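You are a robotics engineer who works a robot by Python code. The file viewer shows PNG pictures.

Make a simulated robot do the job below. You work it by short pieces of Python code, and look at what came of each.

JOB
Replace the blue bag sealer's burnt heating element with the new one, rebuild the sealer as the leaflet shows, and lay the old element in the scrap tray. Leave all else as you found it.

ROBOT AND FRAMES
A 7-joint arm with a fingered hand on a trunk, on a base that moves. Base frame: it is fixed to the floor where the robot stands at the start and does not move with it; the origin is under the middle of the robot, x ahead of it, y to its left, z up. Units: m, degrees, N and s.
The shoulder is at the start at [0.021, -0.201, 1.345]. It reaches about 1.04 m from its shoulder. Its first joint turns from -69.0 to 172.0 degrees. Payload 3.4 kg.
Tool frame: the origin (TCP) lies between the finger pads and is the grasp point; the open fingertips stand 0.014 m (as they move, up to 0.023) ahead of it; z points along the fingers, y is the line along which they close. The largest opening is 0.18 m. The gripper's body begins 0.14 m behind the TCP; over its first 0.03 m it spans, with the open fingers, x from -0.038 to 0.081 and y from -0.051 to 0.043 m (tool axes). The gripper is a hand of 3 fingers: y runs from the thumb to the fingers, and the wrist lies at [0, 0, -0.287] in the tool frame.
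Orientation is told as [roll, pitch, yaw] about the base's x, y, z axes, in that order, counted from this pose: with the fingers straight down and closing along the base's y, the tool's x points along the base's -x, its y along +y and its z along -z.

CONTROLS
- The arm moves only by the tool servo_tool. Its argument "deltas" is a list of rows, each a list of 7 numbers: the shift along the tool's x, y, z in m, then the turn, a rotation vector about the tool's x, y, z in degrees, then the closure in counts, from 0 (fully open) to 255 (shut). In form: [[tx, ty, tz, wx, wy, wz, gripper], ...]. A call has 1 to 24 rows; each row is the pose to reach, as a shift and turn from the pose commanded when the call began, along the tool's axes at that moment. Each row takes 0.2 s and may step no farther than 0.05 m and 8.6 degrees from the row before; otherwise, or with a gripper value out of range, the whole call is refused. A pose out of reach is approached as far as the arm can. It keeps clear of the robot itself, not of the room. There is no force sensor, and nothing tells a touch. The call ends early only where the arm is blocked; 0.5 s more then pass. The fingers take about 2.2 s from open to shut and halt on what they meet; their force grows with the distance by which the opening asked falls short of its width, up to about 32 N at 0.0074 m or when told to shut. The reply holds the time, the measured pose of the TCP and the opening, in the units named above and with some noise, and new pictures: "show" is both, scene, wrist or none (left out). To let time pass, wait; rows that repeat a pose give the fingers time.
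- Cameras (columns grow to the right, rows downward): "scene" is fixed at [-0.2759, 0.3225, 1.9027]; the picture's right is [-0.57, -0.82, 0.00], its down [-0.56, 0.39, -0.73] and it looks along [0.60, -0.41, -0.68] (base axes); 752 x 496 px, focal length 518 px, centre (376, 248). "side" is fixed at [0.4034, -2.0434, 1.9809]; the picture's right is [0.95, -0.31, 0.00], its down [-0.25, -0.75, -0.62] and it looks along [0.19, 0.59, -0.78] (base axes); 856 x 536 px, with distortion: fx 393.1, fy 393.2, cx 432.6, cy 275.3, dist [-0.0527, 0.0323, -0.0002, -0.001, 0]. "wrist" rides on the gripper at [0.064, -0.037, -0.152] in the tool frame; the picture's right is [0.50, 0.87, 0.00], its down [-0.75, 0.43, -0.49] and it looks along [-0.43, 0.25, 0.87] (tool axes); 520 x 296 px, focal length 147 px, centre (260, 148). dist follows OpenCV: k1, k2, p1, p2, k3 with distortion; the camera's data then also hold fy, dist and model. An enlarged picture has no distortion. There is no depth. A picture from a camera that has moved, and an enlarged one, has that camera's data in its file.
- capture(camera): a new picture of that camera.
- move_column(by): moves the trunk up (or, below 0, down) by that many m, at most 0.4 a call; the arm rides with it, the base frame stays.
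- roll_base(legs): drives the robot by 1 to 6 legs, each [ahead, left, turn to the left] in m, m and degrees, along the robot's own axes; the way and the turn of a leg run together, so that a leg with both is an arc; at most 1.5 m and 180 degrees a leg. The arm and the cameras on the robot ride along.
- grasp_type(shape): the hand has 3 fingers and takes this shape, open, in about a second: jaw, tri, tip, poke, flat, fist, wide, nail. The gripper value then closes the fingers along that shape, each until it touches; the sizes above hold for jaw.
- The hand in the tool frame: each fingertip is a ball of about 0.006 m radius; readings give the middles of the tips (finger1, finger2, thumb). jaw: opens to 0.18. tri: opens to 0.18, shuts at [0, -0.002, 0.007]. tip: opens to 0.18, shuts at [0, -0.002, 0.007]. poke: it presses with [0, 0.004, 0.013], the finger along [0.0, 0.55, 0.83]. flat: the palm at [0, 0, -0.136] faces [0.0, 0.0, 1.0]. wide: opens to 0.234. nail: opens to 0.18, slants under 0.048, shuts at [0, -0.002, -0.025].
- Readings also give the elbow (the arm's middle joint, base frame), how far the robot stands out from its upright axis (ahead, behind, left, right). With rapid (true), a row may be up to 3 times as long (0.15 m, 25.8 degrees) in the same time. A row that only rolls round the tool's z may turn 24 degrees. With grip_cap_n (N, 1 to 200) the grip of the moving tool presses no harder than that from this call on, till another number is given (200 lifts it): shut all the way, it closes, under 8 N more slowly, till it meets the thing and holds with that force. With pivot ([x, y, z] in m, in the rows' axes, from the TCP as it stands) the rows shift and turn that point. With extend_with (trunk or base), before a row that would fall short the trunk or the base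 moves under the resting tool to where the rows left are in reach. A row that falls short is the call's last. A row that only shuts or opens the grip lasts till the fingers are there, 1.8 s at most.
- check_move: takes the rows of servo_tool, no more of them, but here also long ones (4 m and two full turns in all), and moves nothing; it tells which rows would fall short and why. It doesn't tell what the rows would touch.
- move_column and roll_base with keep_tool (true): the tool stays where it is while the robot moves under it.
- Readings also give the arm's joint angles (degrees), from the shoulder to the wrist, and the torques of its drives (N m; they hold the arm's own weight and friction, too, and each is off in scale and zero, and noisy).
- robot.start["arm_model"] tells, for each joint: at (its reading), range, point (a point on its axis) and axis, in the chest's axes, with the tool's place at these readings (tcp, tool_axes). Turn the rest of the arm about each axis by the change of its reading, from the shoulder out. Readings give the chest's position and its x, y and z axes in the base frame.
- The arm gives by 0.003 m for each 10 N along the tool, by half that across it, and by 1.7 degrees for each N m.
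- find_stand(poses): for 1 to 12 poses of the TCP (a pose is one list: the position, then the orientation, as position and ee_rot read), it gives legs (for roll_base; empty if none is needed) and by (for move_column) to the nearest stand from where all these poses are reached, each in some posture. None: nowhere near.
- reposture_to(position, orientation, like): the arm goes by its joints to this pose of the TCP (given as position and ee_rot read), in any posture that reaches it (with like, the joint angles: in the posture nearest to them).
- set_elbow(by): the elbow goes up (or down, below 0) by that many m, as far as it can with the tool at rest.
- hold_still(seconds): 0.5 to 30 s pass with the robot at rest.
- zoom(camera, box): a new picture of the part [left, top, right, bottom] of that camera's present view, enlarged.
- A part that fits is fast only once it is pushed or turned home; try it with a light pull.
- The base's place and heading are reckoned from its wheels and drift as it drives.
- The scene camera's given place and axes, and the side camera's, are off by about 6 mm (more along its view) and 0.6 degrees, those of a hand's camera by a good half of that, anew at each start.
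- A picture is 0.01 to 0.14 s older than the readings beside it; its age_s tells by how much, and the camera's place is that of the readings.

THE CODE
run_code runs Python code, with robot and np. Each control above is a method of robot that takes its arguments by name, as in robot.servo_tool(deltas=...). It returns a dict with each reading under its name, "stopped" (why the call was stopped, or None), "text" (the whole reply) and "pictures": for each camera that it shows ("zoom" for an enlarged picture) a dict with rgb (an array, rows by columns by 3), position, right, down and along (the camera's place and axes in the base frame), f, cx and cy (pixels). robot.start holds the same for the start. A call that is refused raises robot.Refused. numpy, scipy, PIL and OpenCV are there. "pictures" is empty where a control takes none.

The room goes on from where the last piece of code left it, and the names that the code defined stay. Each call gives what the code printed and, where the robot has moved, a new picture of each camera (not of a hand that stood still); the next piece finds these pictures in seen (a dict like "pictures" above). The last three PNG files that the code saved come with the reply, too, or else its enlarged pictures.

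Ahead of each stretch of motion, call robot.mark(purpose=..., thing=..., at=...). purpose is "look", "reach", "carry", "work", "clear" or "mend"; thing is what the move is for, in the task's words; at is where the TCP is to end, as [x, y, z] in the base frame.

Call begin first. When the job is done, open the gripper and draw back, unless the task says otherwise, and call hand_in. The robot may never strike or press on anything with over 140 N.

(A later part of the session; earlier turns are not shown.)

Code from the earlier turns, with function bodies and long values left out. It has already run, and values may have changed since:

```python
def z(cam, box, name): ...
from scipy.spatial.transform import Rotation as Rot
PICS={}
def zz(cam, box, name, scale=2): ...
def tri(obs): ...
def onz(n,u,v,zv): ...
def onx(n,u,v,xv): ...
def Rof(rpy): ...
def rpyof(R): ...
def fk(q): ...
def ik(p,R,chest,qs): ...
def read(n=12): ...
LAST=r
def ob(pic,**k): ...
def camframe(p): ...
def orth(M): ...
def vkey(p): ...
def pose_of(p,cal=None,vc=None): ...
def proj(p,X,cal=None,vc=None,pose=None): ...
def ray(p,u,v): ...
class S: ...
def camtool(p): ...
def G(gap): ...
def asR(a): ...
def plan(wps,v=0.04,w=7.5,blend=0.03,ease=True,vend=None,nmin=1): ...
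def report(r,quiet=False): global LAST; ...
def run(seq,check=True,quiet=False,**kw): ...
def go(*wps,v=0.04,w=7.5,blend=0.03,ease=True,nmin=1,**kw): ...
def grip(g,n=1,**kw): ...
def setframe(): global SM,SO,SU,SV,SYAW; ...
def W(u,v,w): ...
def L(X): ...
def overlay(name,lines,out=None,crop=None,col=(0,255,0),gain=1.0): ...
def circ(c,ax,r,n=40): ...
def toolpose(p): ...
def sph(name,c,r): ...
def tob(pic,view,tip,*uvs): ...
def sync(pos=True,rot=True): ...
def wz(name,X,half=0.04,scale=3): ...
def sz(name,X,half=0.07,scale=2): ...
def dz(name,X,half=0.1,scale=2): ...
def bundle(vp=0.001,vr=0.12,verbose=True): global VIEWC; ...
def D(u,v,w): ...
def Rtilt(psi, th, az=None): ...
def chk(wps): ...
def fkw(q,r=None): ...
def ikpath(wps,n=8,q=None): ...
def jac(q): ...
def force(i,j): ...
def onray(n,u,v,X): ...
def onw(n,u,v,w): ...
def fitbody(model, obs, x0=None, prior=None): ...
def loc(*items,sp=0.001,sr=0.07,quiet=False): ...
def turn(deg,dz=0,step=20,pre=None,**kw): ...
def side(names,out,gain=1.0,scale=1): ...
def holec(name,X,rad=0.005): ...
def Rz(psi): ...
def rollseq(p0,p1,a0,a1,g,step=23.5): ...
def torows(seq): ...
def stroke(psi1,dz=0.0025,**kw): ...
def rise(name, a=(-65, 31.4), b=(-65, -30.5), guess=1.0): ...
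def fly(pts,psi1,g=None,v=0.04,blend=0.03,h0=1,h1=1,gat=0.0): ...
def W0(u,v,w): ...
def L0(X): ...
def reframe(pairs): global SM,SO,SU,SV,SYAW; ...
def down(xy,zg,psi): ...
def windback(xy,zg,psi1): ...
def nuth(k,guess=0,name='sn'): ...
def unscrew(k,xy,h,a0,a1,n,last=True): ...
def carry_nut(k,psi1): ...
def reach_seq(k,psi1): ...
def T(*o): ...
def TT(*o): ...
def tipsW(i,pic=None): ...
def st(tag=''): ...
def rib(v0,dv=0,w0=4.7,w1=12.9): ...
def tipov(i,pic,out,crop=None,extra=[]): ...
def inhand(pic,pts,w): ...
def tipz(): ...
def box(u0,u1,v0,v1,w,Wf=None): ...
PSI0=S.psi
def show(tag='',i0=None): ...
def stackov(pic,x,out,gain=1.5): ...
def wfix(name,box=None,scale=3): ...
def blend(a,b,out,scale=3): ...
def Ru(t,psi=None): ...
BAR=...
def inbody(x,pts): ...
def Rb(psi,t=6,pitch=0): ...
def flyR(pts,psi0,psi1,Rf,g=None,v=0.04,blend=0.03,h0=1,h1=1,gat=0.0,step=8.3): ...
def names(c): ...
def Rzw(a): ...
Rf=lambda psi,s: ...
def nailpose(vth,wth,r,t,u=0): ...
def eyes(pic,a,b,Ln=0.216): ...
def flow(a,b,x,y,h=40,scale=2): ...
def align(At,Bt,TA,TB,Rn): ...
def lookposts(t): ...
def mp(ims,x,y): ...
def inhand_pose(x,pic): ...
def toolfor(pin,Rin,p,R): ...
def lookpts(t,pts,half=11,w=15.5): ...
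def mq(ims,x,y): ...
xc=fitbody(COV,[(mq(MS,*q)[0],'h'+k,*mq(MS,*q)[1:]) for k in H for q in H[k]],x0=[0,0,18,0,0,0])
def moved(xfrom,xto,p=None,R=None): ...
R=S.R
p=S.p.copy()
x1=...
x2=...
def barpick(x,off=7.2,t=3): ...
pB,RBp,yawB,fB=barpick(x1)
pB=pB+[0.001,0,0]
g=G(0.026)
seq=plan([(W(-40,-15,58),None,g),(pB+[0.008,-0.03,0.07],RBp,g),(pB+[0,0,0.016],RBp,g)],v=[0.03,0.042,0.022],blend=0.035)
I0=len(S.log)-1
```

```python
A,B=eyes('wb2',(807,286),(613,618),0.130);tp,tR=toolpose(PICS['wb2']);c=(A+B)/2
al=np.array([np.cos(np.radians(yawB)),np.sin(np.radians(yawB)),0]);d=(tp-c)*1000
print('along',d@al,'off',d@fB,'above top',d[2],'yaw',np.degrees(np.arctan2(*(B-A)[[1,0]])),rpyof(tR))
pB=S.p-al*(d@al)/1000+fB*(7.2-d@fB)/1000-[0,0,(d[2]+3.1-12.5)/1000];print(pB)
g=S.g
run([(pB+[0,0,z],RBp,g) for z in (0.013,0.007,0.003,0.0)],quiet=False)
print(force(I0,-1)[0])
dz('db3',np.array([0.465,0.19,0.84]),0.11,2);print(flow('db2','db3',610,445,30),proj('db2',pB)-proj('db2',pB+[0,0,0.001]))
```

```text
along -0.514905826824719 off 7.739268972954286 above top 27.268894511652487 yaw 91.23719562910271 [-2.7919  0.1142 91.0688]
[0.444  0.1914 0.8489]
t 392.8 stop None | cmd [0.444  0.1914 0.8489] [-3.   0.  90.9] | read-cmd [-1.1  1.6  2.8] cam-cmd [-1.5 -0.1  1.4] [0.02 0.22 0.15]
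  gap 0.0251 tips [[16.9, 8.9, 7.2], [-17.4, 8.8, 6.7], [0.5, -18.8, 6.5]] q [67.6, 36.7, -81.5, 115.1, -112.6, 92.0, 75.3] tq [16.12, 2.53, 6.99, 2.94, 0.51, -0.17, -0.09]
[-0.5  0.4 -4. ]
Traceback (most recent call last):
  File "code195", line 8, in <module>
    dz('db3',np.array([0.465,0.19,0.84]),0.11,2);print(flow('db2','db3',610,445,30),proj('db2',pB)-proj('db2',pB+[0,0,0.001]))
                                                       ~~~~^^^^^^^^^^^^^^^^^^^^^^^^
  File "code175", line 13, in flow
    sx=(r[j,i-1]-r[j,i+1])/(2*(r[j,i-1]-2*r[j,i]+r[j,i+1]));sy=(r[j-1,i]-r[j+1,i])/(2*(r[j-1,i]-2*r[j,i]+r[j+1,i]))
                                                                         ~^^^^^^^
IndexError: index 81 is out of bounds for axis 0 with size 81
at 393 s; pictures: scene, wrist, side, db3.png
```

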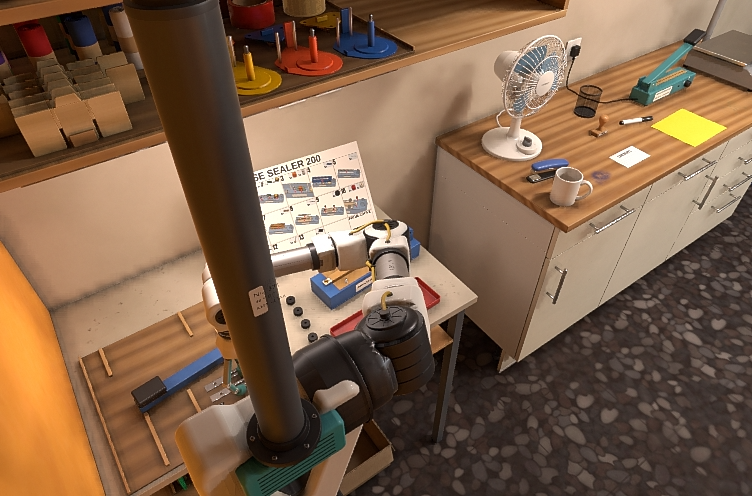

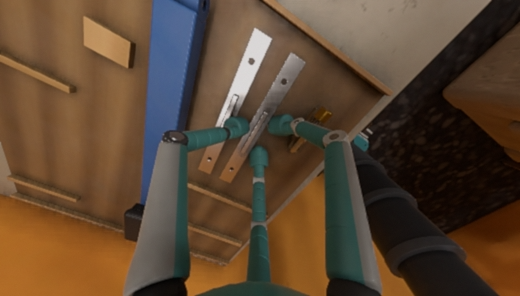

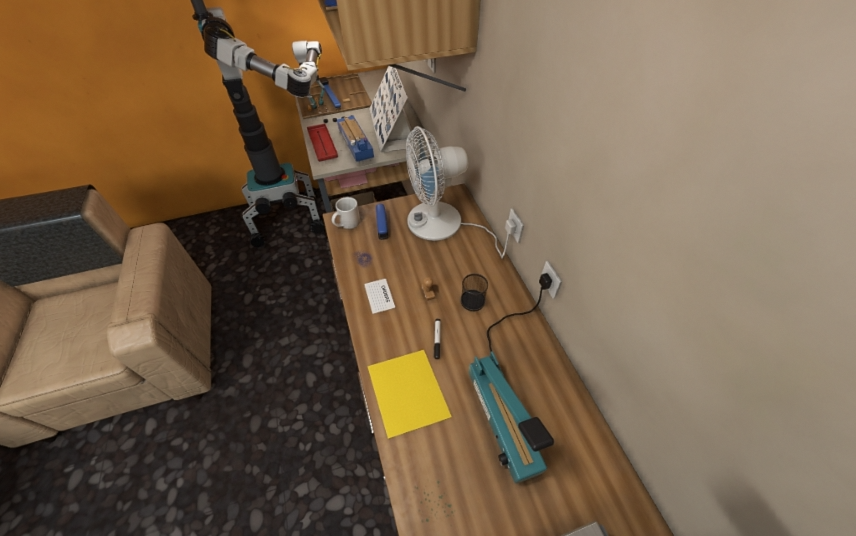

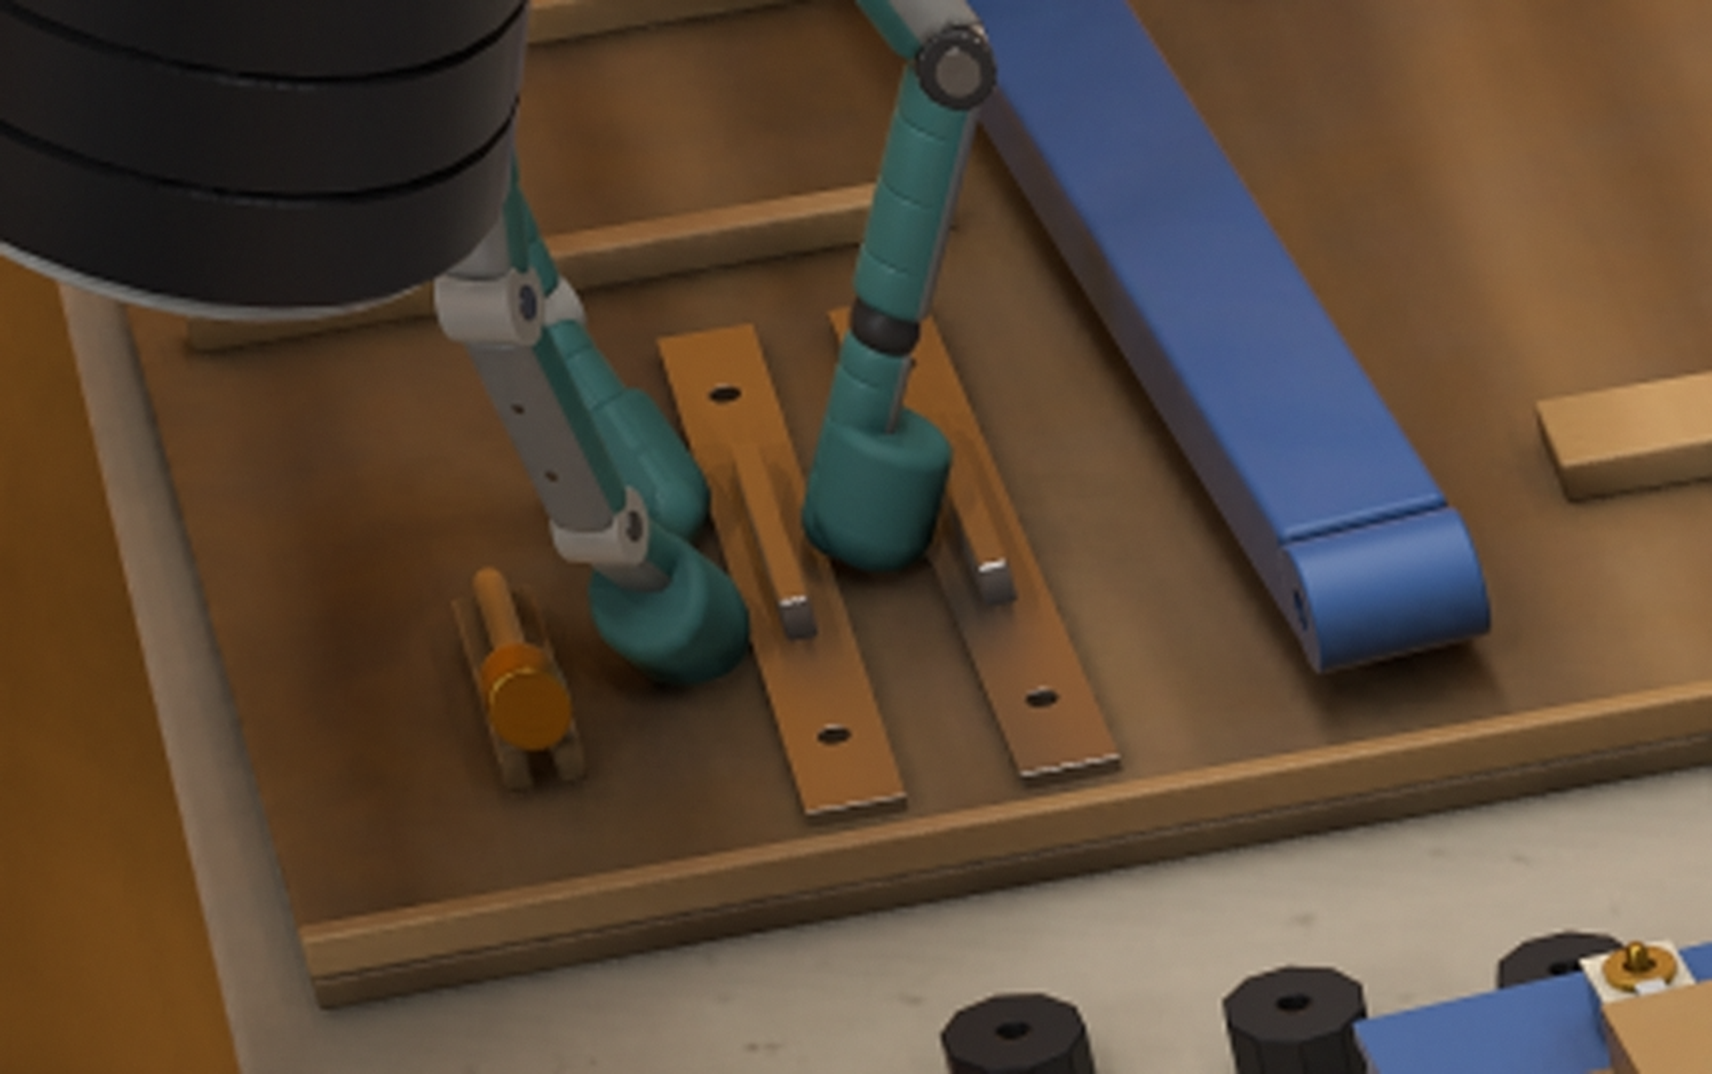

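```python
p=pB-[0,0,0.0006]
run([(p,RBp,255)]*3,quiet=True,grip_cap_n=5);print(LAST['time_s'],tipz(),force(I0,-1)[0])
run([(p,RBp,255)]*4,quiet=True,grip_cap_n=9);print(LAST['time_s'],tipz(),force(I0,-1)[0],(S.pc-S.p)*1000)
zz('wrist',[150,10,400,230],'wb4',3);dz('db4',np.array([0.465,0.19,0.84]),0.11,2)
A,B=eyes('wb2',(807,286),(613,618),0.130)
```

```text
394.2 [[8.6, 6.4, 8.2], [-11.4, 7.4, 7.2], [0.3, -15.2, 7.9]] [-1.6  0.6 -7.6]
395.2 [[2.8, 7.0, 6.4], [-5.8, 6.5, 6.4], [0.1, -14.0, 6.8]] [-2.  -0.5 -5.9] [-0.3458 -1.9781  1.9452]
at 395 s; pictures: scene, wrist, side, wb4.png, db4.png
```

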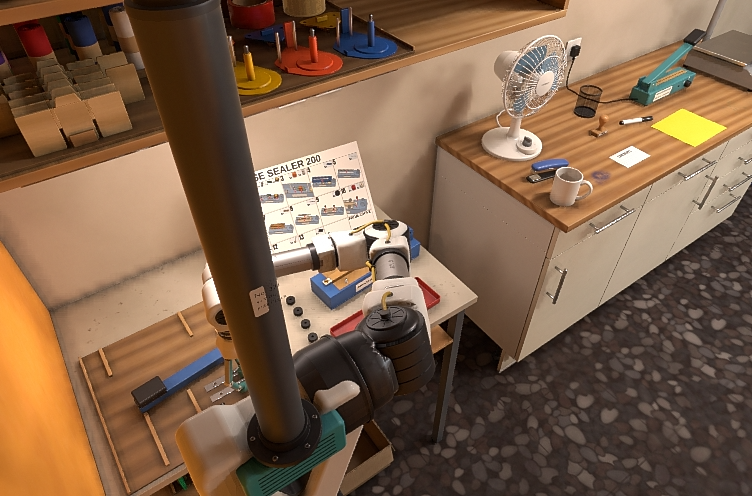

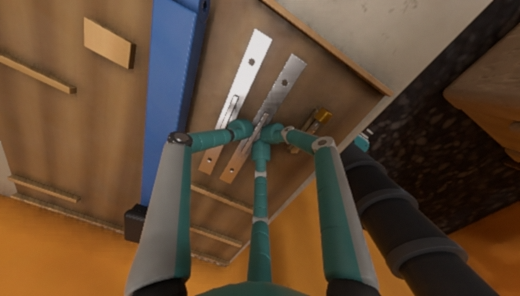

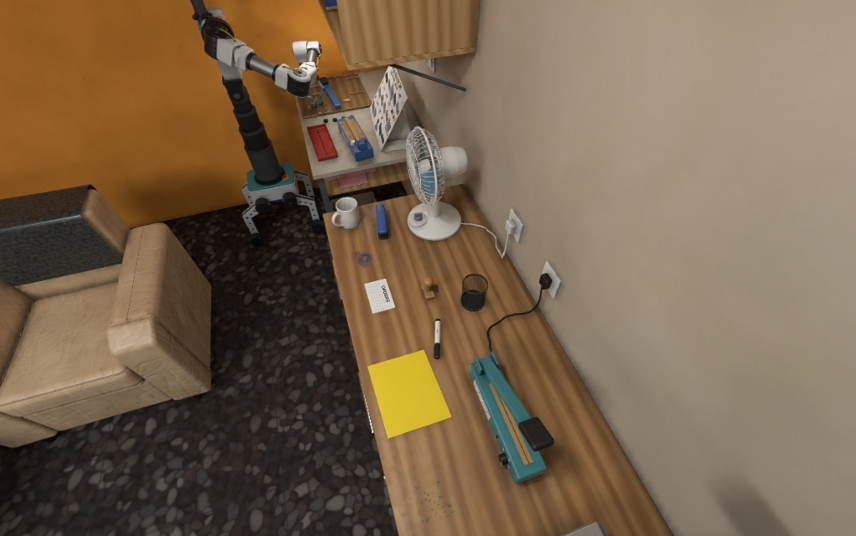

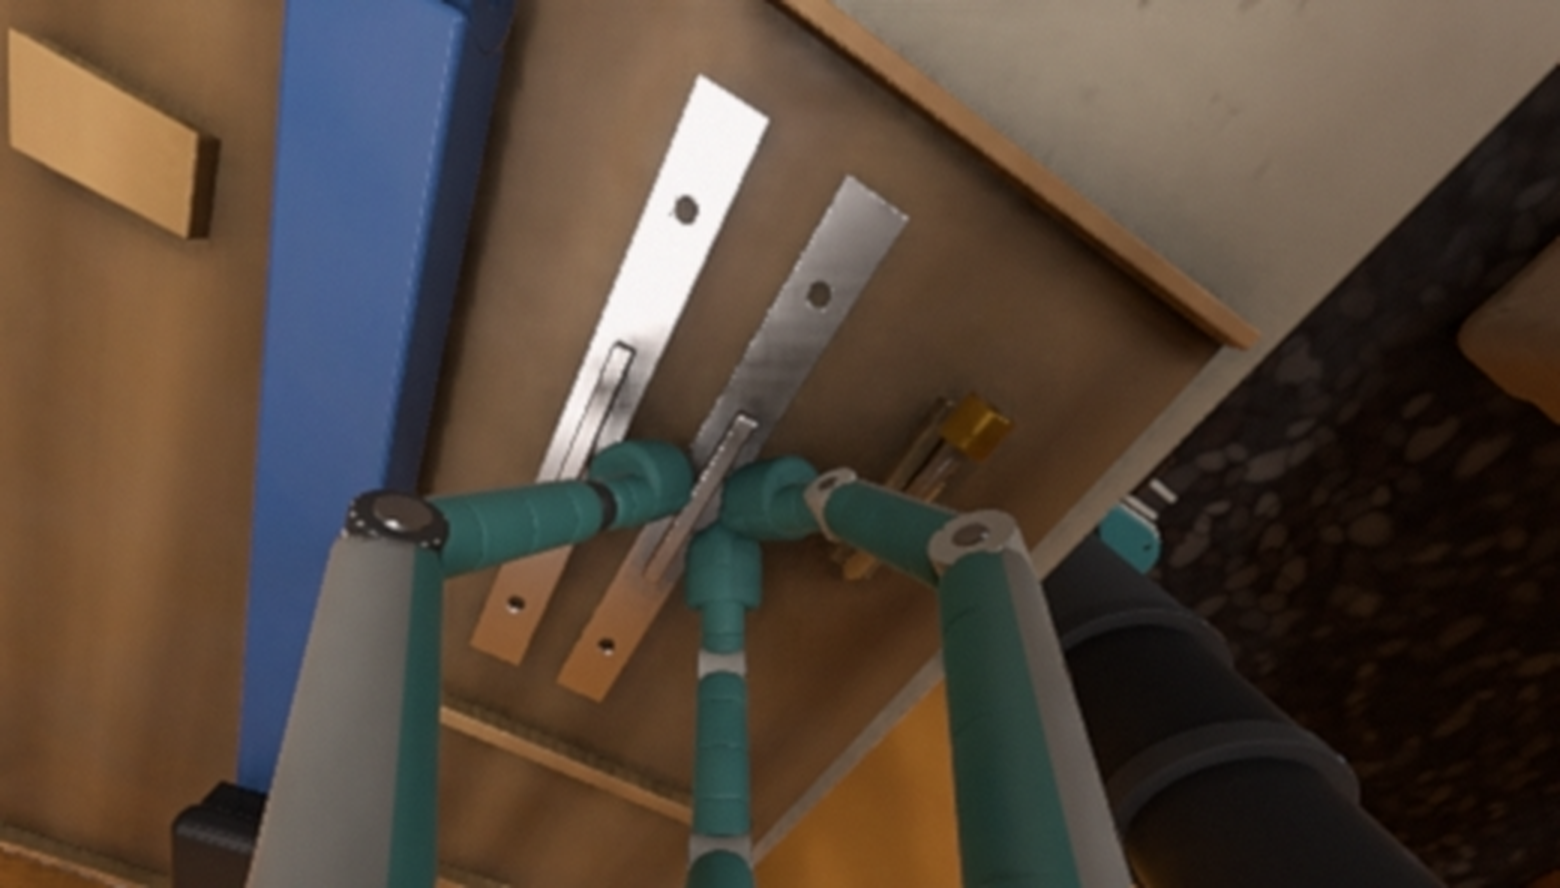

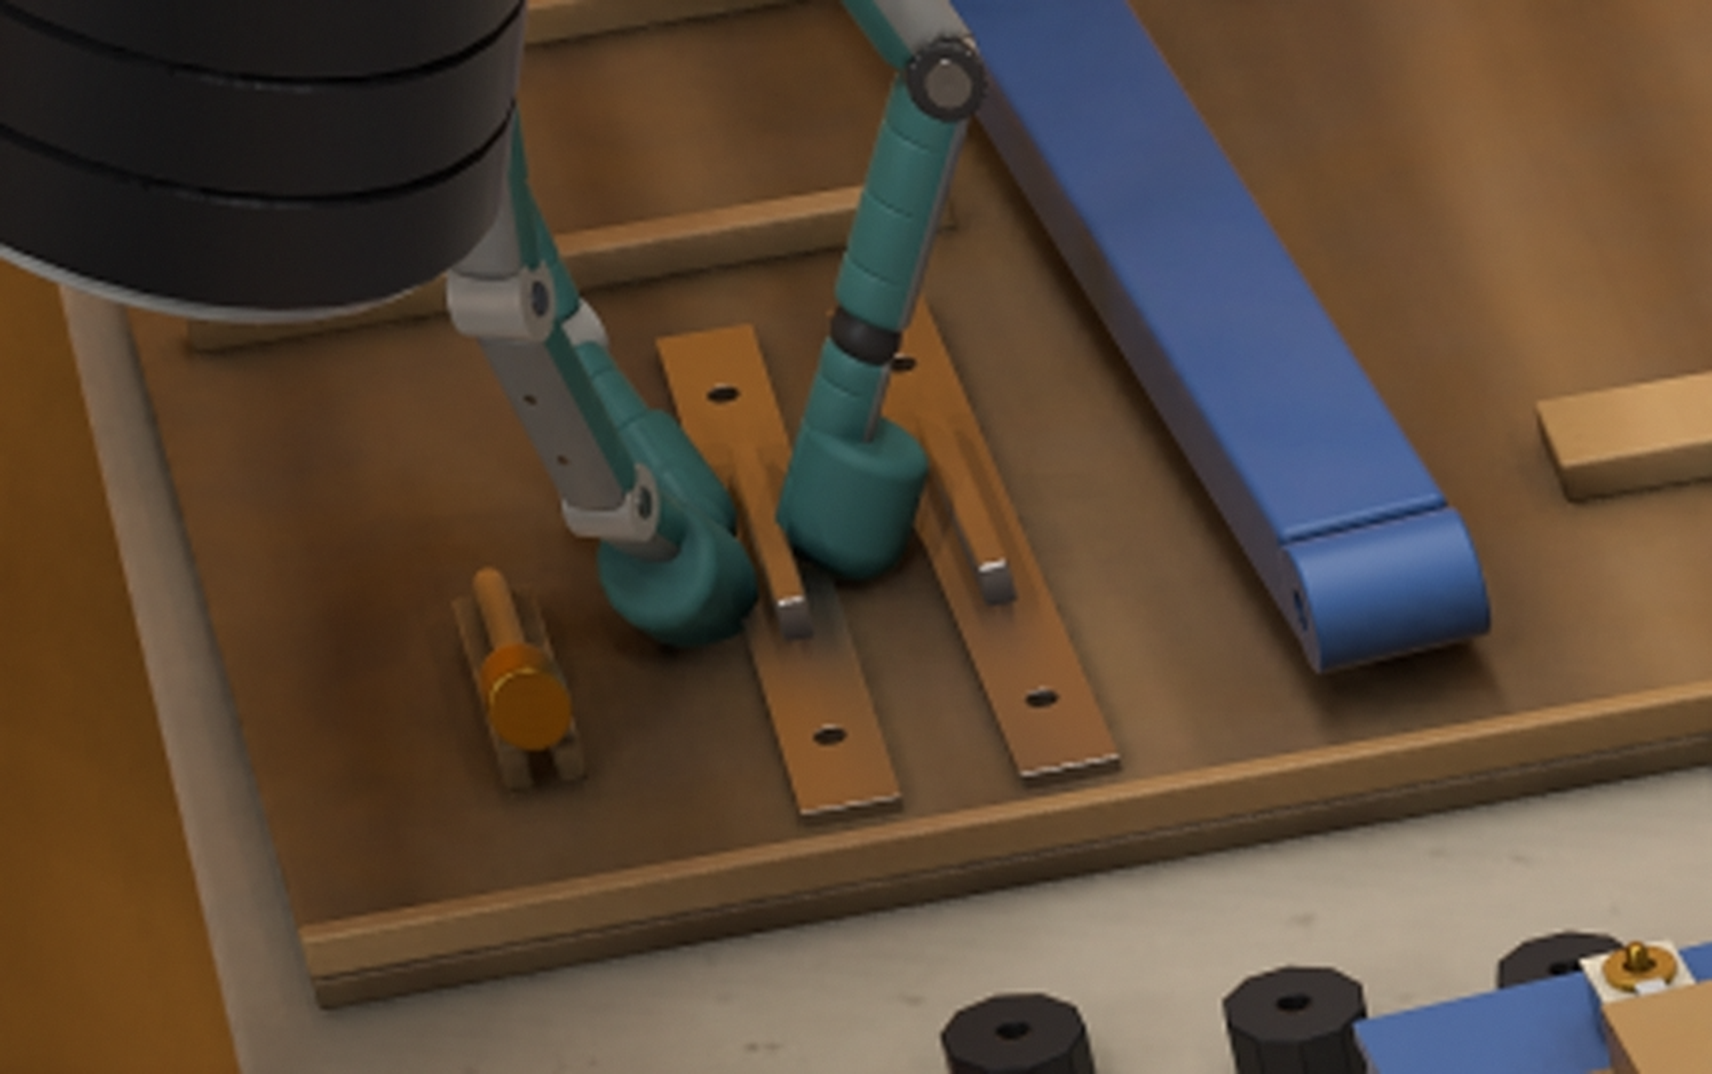

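```python
robot.mark(purpose='carry',thing='front clamp bar',at=[float(x) for x in W(0,-38,17).round(4)])
p=S.p+[0,-0.0006,0]
run([(p+[0,0,z],RBp,255) for z in (0.0015,0.003,0.0045,0.0065,0.009,0.012,0.016)],quiet=False,grip_cap_n=9)
zz('wrist',[150,10,400,230],'wb5',3);dz('db5',np.array([0.465,0.19,0.84]),0.11,2);sz('sb5',np.array([0.465,0.22,0.84]),0.1,2)
```

```text
t 397.0 stop None | cmd [0.444  0.1908 0.8643] [-3.   0.  90.9] | read-cmd [-1.1  0.4 -0.7] cam-cmd [-0.3  0.1 -1.2] [-0.06  0.26  0.14]
  gap 0.0101 tips [[1.9, 5.8, 7.4], [-5.4, 5.9, 5.2], [0.1, -14.0, 6.8]] q [69.2, 36.8, -81.7, 115.6, -111.2, 92.4, 75.9] tq [18.8, 1.36, 8.88, 3.62, 1.04, 0.15, -0.07]
at 397 s; pictures: scene, wrist, side, wb5.png, db5.png, sb5.png
```

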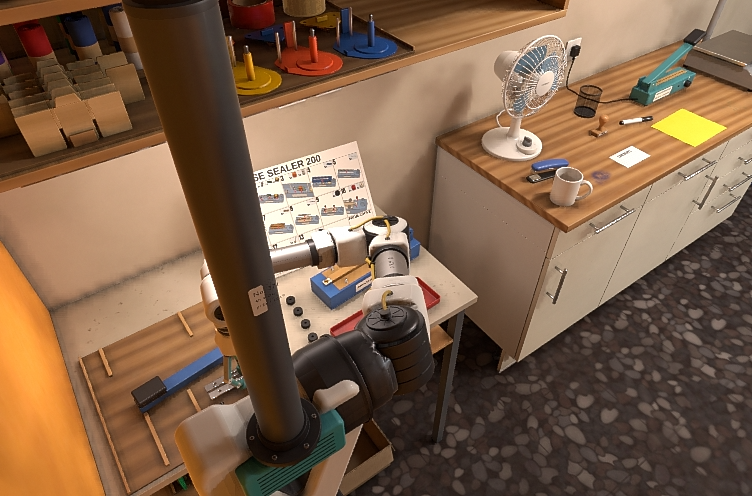

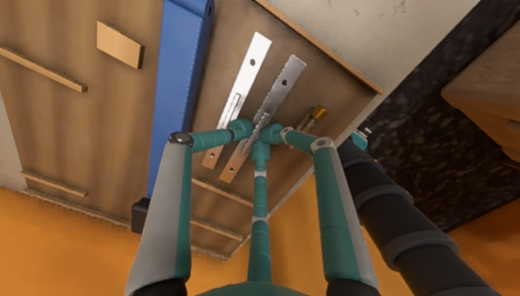

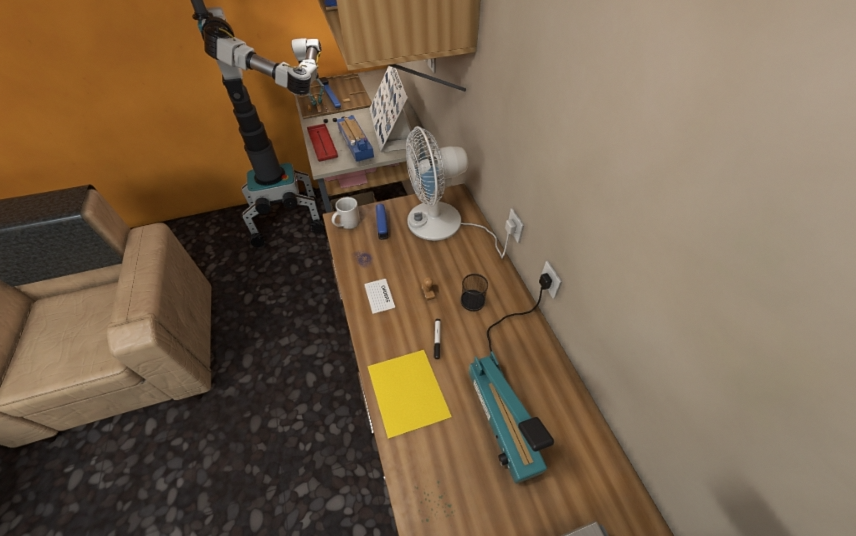

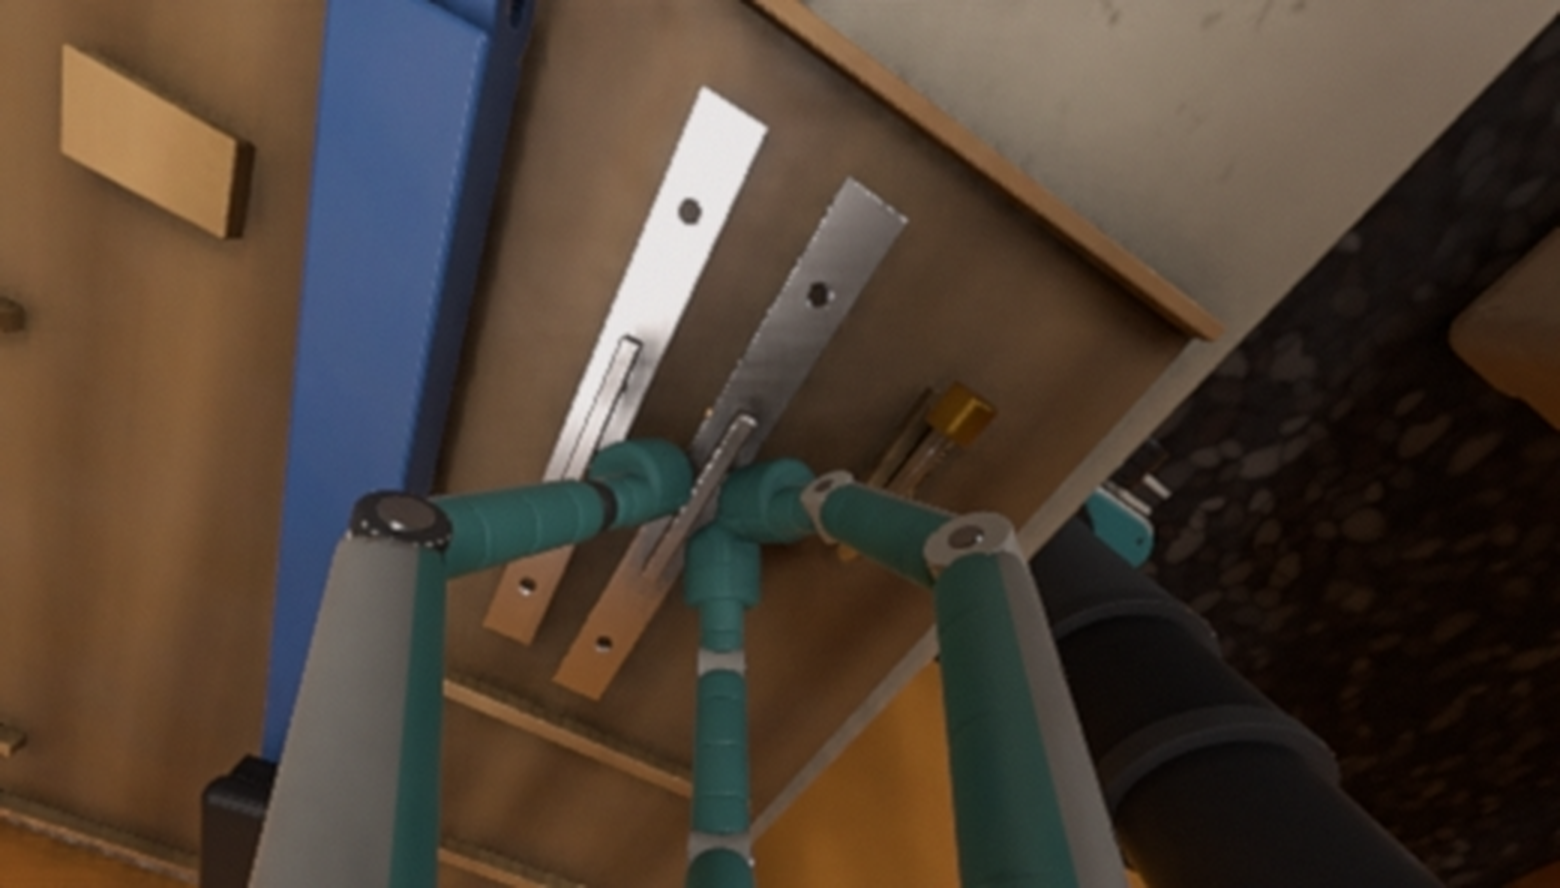

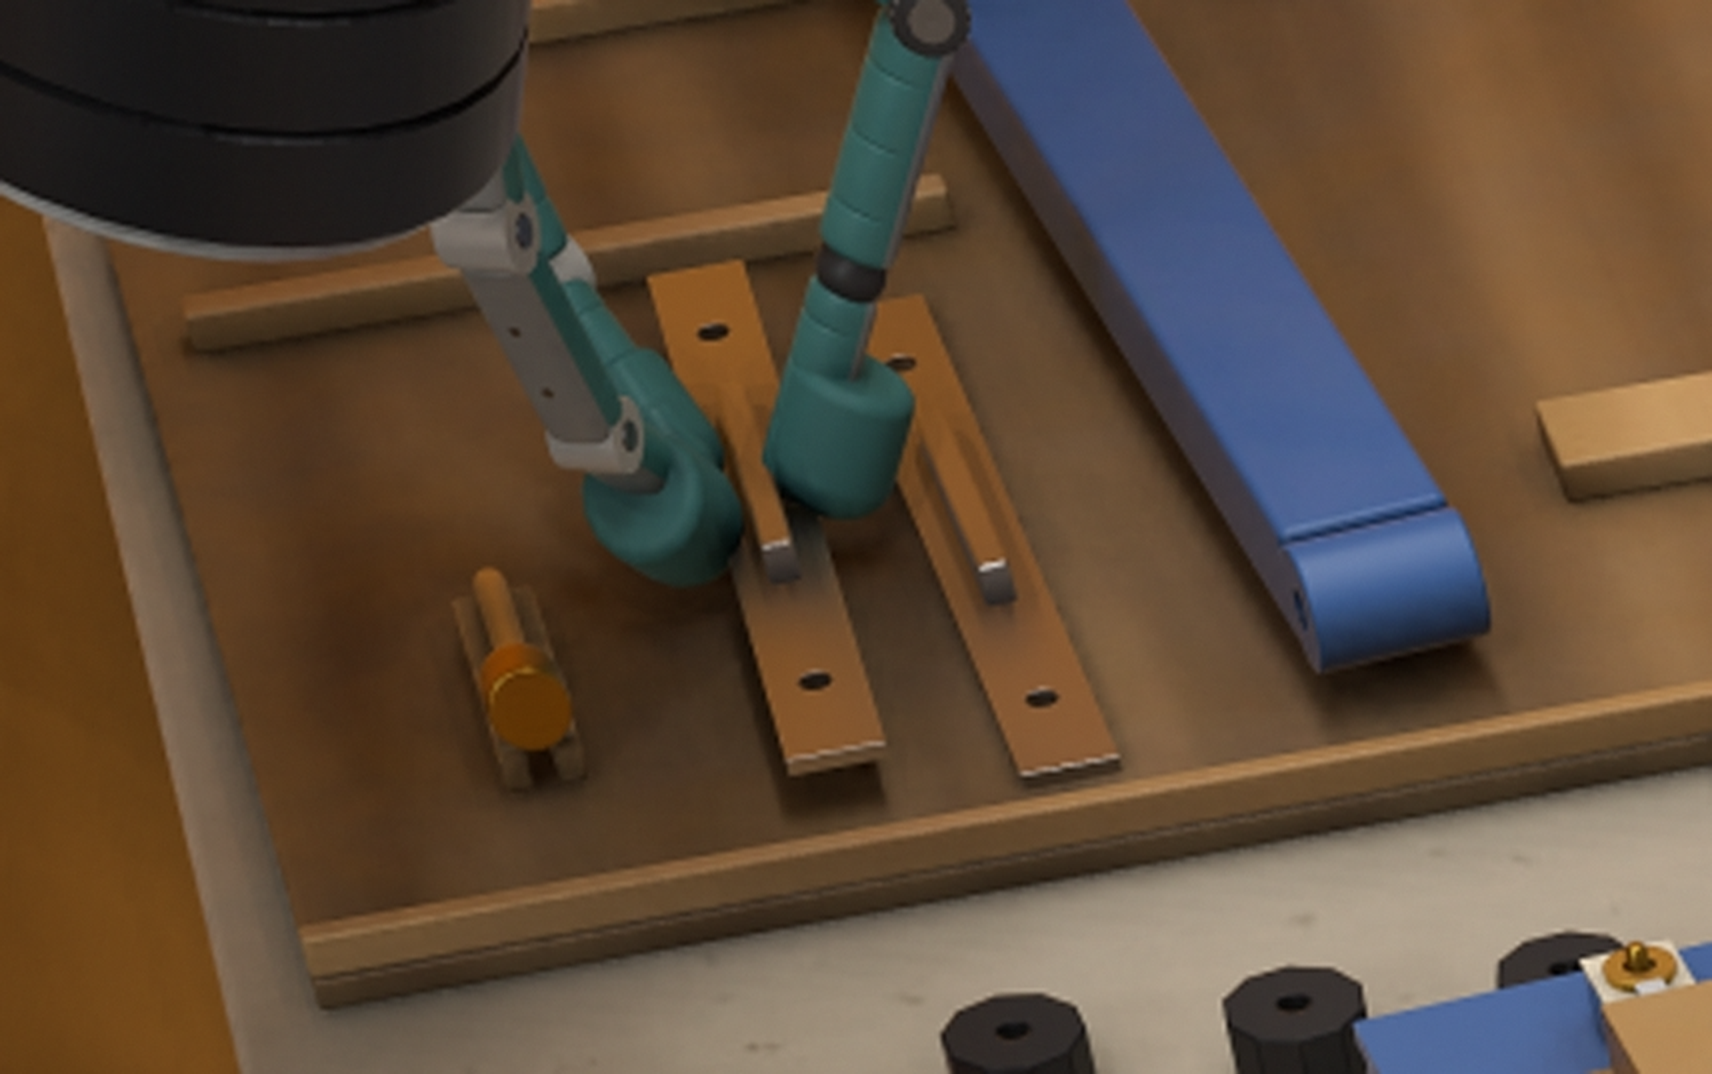

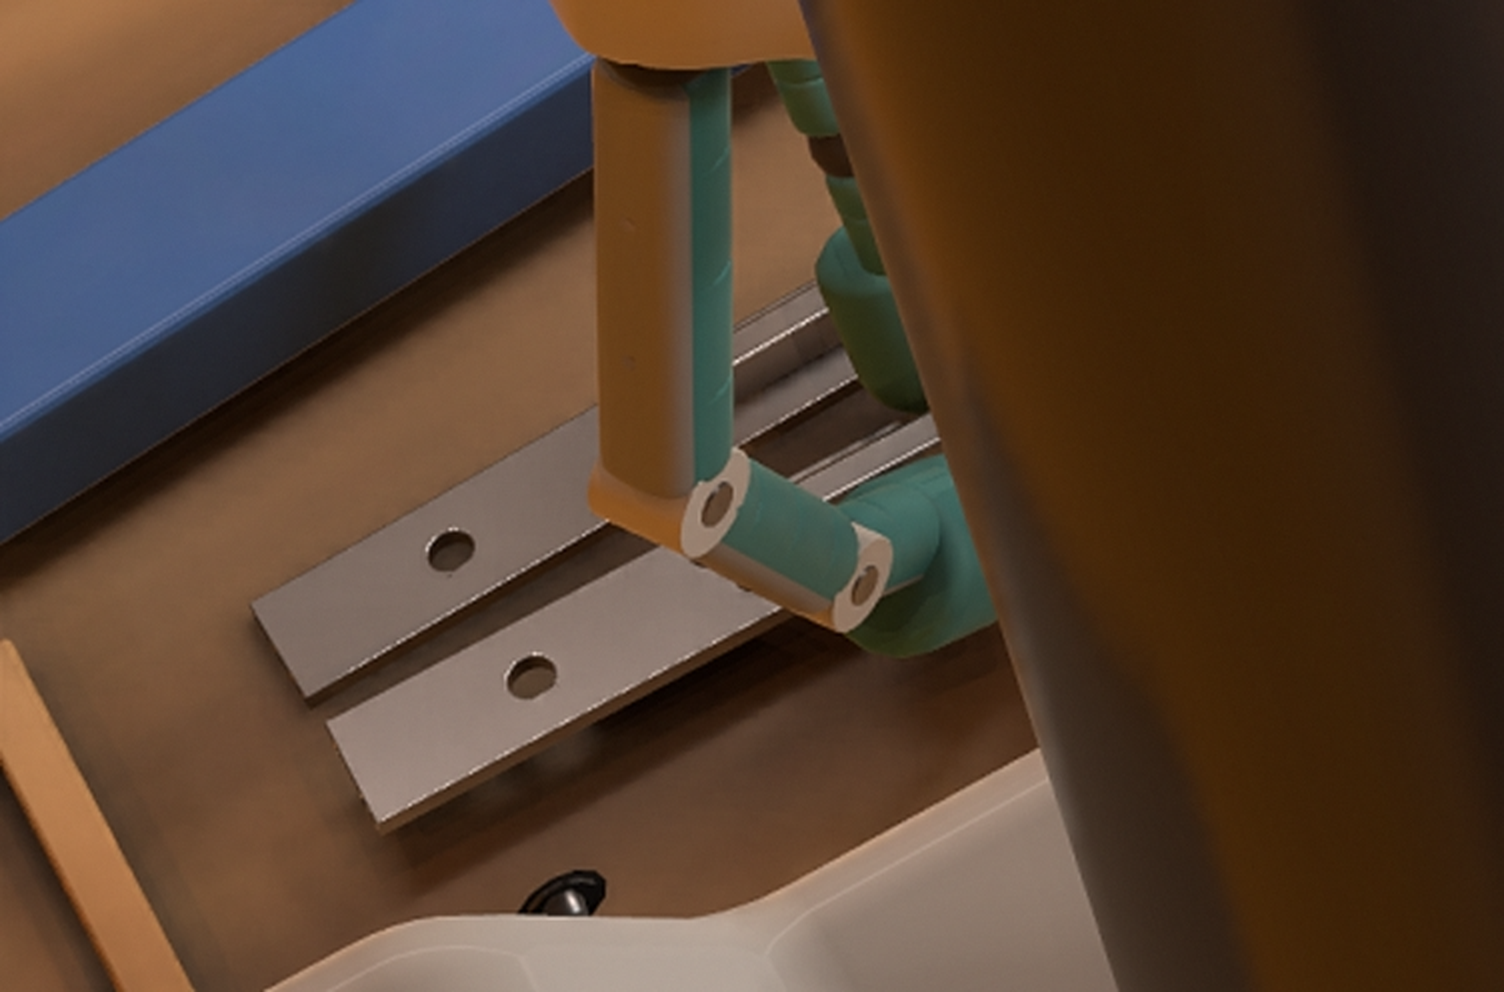

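```python
import time, inspect
obs=[('wb5','hR',818,294),('wb5','hL',604,643),('wb5','iR',849,178),('wb5','oR',907,218),('wb5','iL',553,680),('wb5','oL',597,701),
('db5','hL',713,331),('db5','hR',815,680),('db5','oR',787,762),('db5','iR',884,743),('sb5','hL',531,675),('sb5','iL',327,722),('sb5','oL',379,823)]
xh=fitbody(BAR,obs,x0=x1)
pin_,Rin=inhand_pose(xh,'wb5');print(pin_*1000,Rin.round(3))
print(W(*xh[:3]))
pT,RT=toolfor(pin_,Rin,W(0,-31,17.0),SM);print(pT,rpyof(RT),rpyof(S.R),L(pT))
print(toolpose(PICS['wb5'])[0],S.p)
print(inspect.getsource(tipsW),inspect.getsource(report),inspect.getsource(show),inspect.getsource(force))
import os
for n in ['wb5','db5','sb5']: os.utime(n+'.png')
```

```text
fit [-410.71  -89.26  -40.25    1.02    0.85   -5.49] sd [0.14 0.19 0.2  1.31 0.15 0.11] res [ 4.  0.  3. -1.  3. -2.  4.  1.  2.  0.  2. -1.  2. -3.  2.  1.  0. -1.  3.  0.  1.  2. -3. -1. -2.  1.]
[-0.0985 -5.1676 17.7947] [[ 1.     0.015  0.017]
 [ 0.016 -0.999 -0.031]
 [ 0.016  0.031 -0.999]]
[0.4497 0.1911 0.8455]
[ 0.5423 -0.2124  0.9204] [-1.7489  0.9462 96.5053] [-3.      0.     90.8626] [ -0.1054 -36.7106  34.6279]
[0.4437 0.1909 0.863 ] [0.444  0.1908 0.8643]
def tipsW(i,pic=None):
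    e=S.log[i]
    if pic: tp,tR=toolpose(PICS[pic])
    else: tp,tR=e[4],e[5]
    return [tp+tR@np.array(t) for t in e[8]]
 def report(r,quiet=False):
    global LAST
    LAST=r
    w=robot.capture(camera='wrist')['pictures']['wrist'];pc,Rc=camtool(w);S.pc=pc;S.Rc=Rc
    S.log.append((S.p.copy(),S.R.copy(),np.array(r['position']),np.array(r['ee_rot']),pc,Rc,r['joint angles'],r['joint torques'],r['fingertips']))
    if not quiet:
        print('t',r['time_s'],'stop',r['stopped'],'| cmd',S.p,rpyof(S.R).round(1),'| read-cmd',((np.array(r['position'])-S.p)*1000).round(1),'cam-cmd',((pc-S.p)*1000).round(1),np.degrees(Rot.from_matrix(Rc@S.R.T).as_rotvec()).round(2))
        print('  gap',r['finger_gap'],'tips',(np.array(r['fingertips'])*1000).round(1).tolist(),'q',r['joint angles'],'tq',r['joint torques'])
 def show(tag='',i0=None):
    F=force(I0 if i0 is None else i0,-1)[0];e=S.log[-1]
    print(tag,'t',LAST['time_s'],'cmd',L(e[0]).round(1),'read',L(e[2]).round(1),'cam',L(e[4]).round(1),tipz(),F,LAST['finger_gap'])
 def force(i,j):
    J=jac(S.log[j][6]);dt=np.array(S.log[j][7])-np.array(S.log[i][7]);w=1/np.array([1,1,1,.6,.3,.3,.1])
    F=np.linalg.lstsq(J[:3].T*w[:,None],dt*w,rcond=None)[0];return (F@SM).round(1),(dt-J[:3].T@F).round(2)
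at 397 s; pictures: db5.png, sb5.png, wb5.png
```

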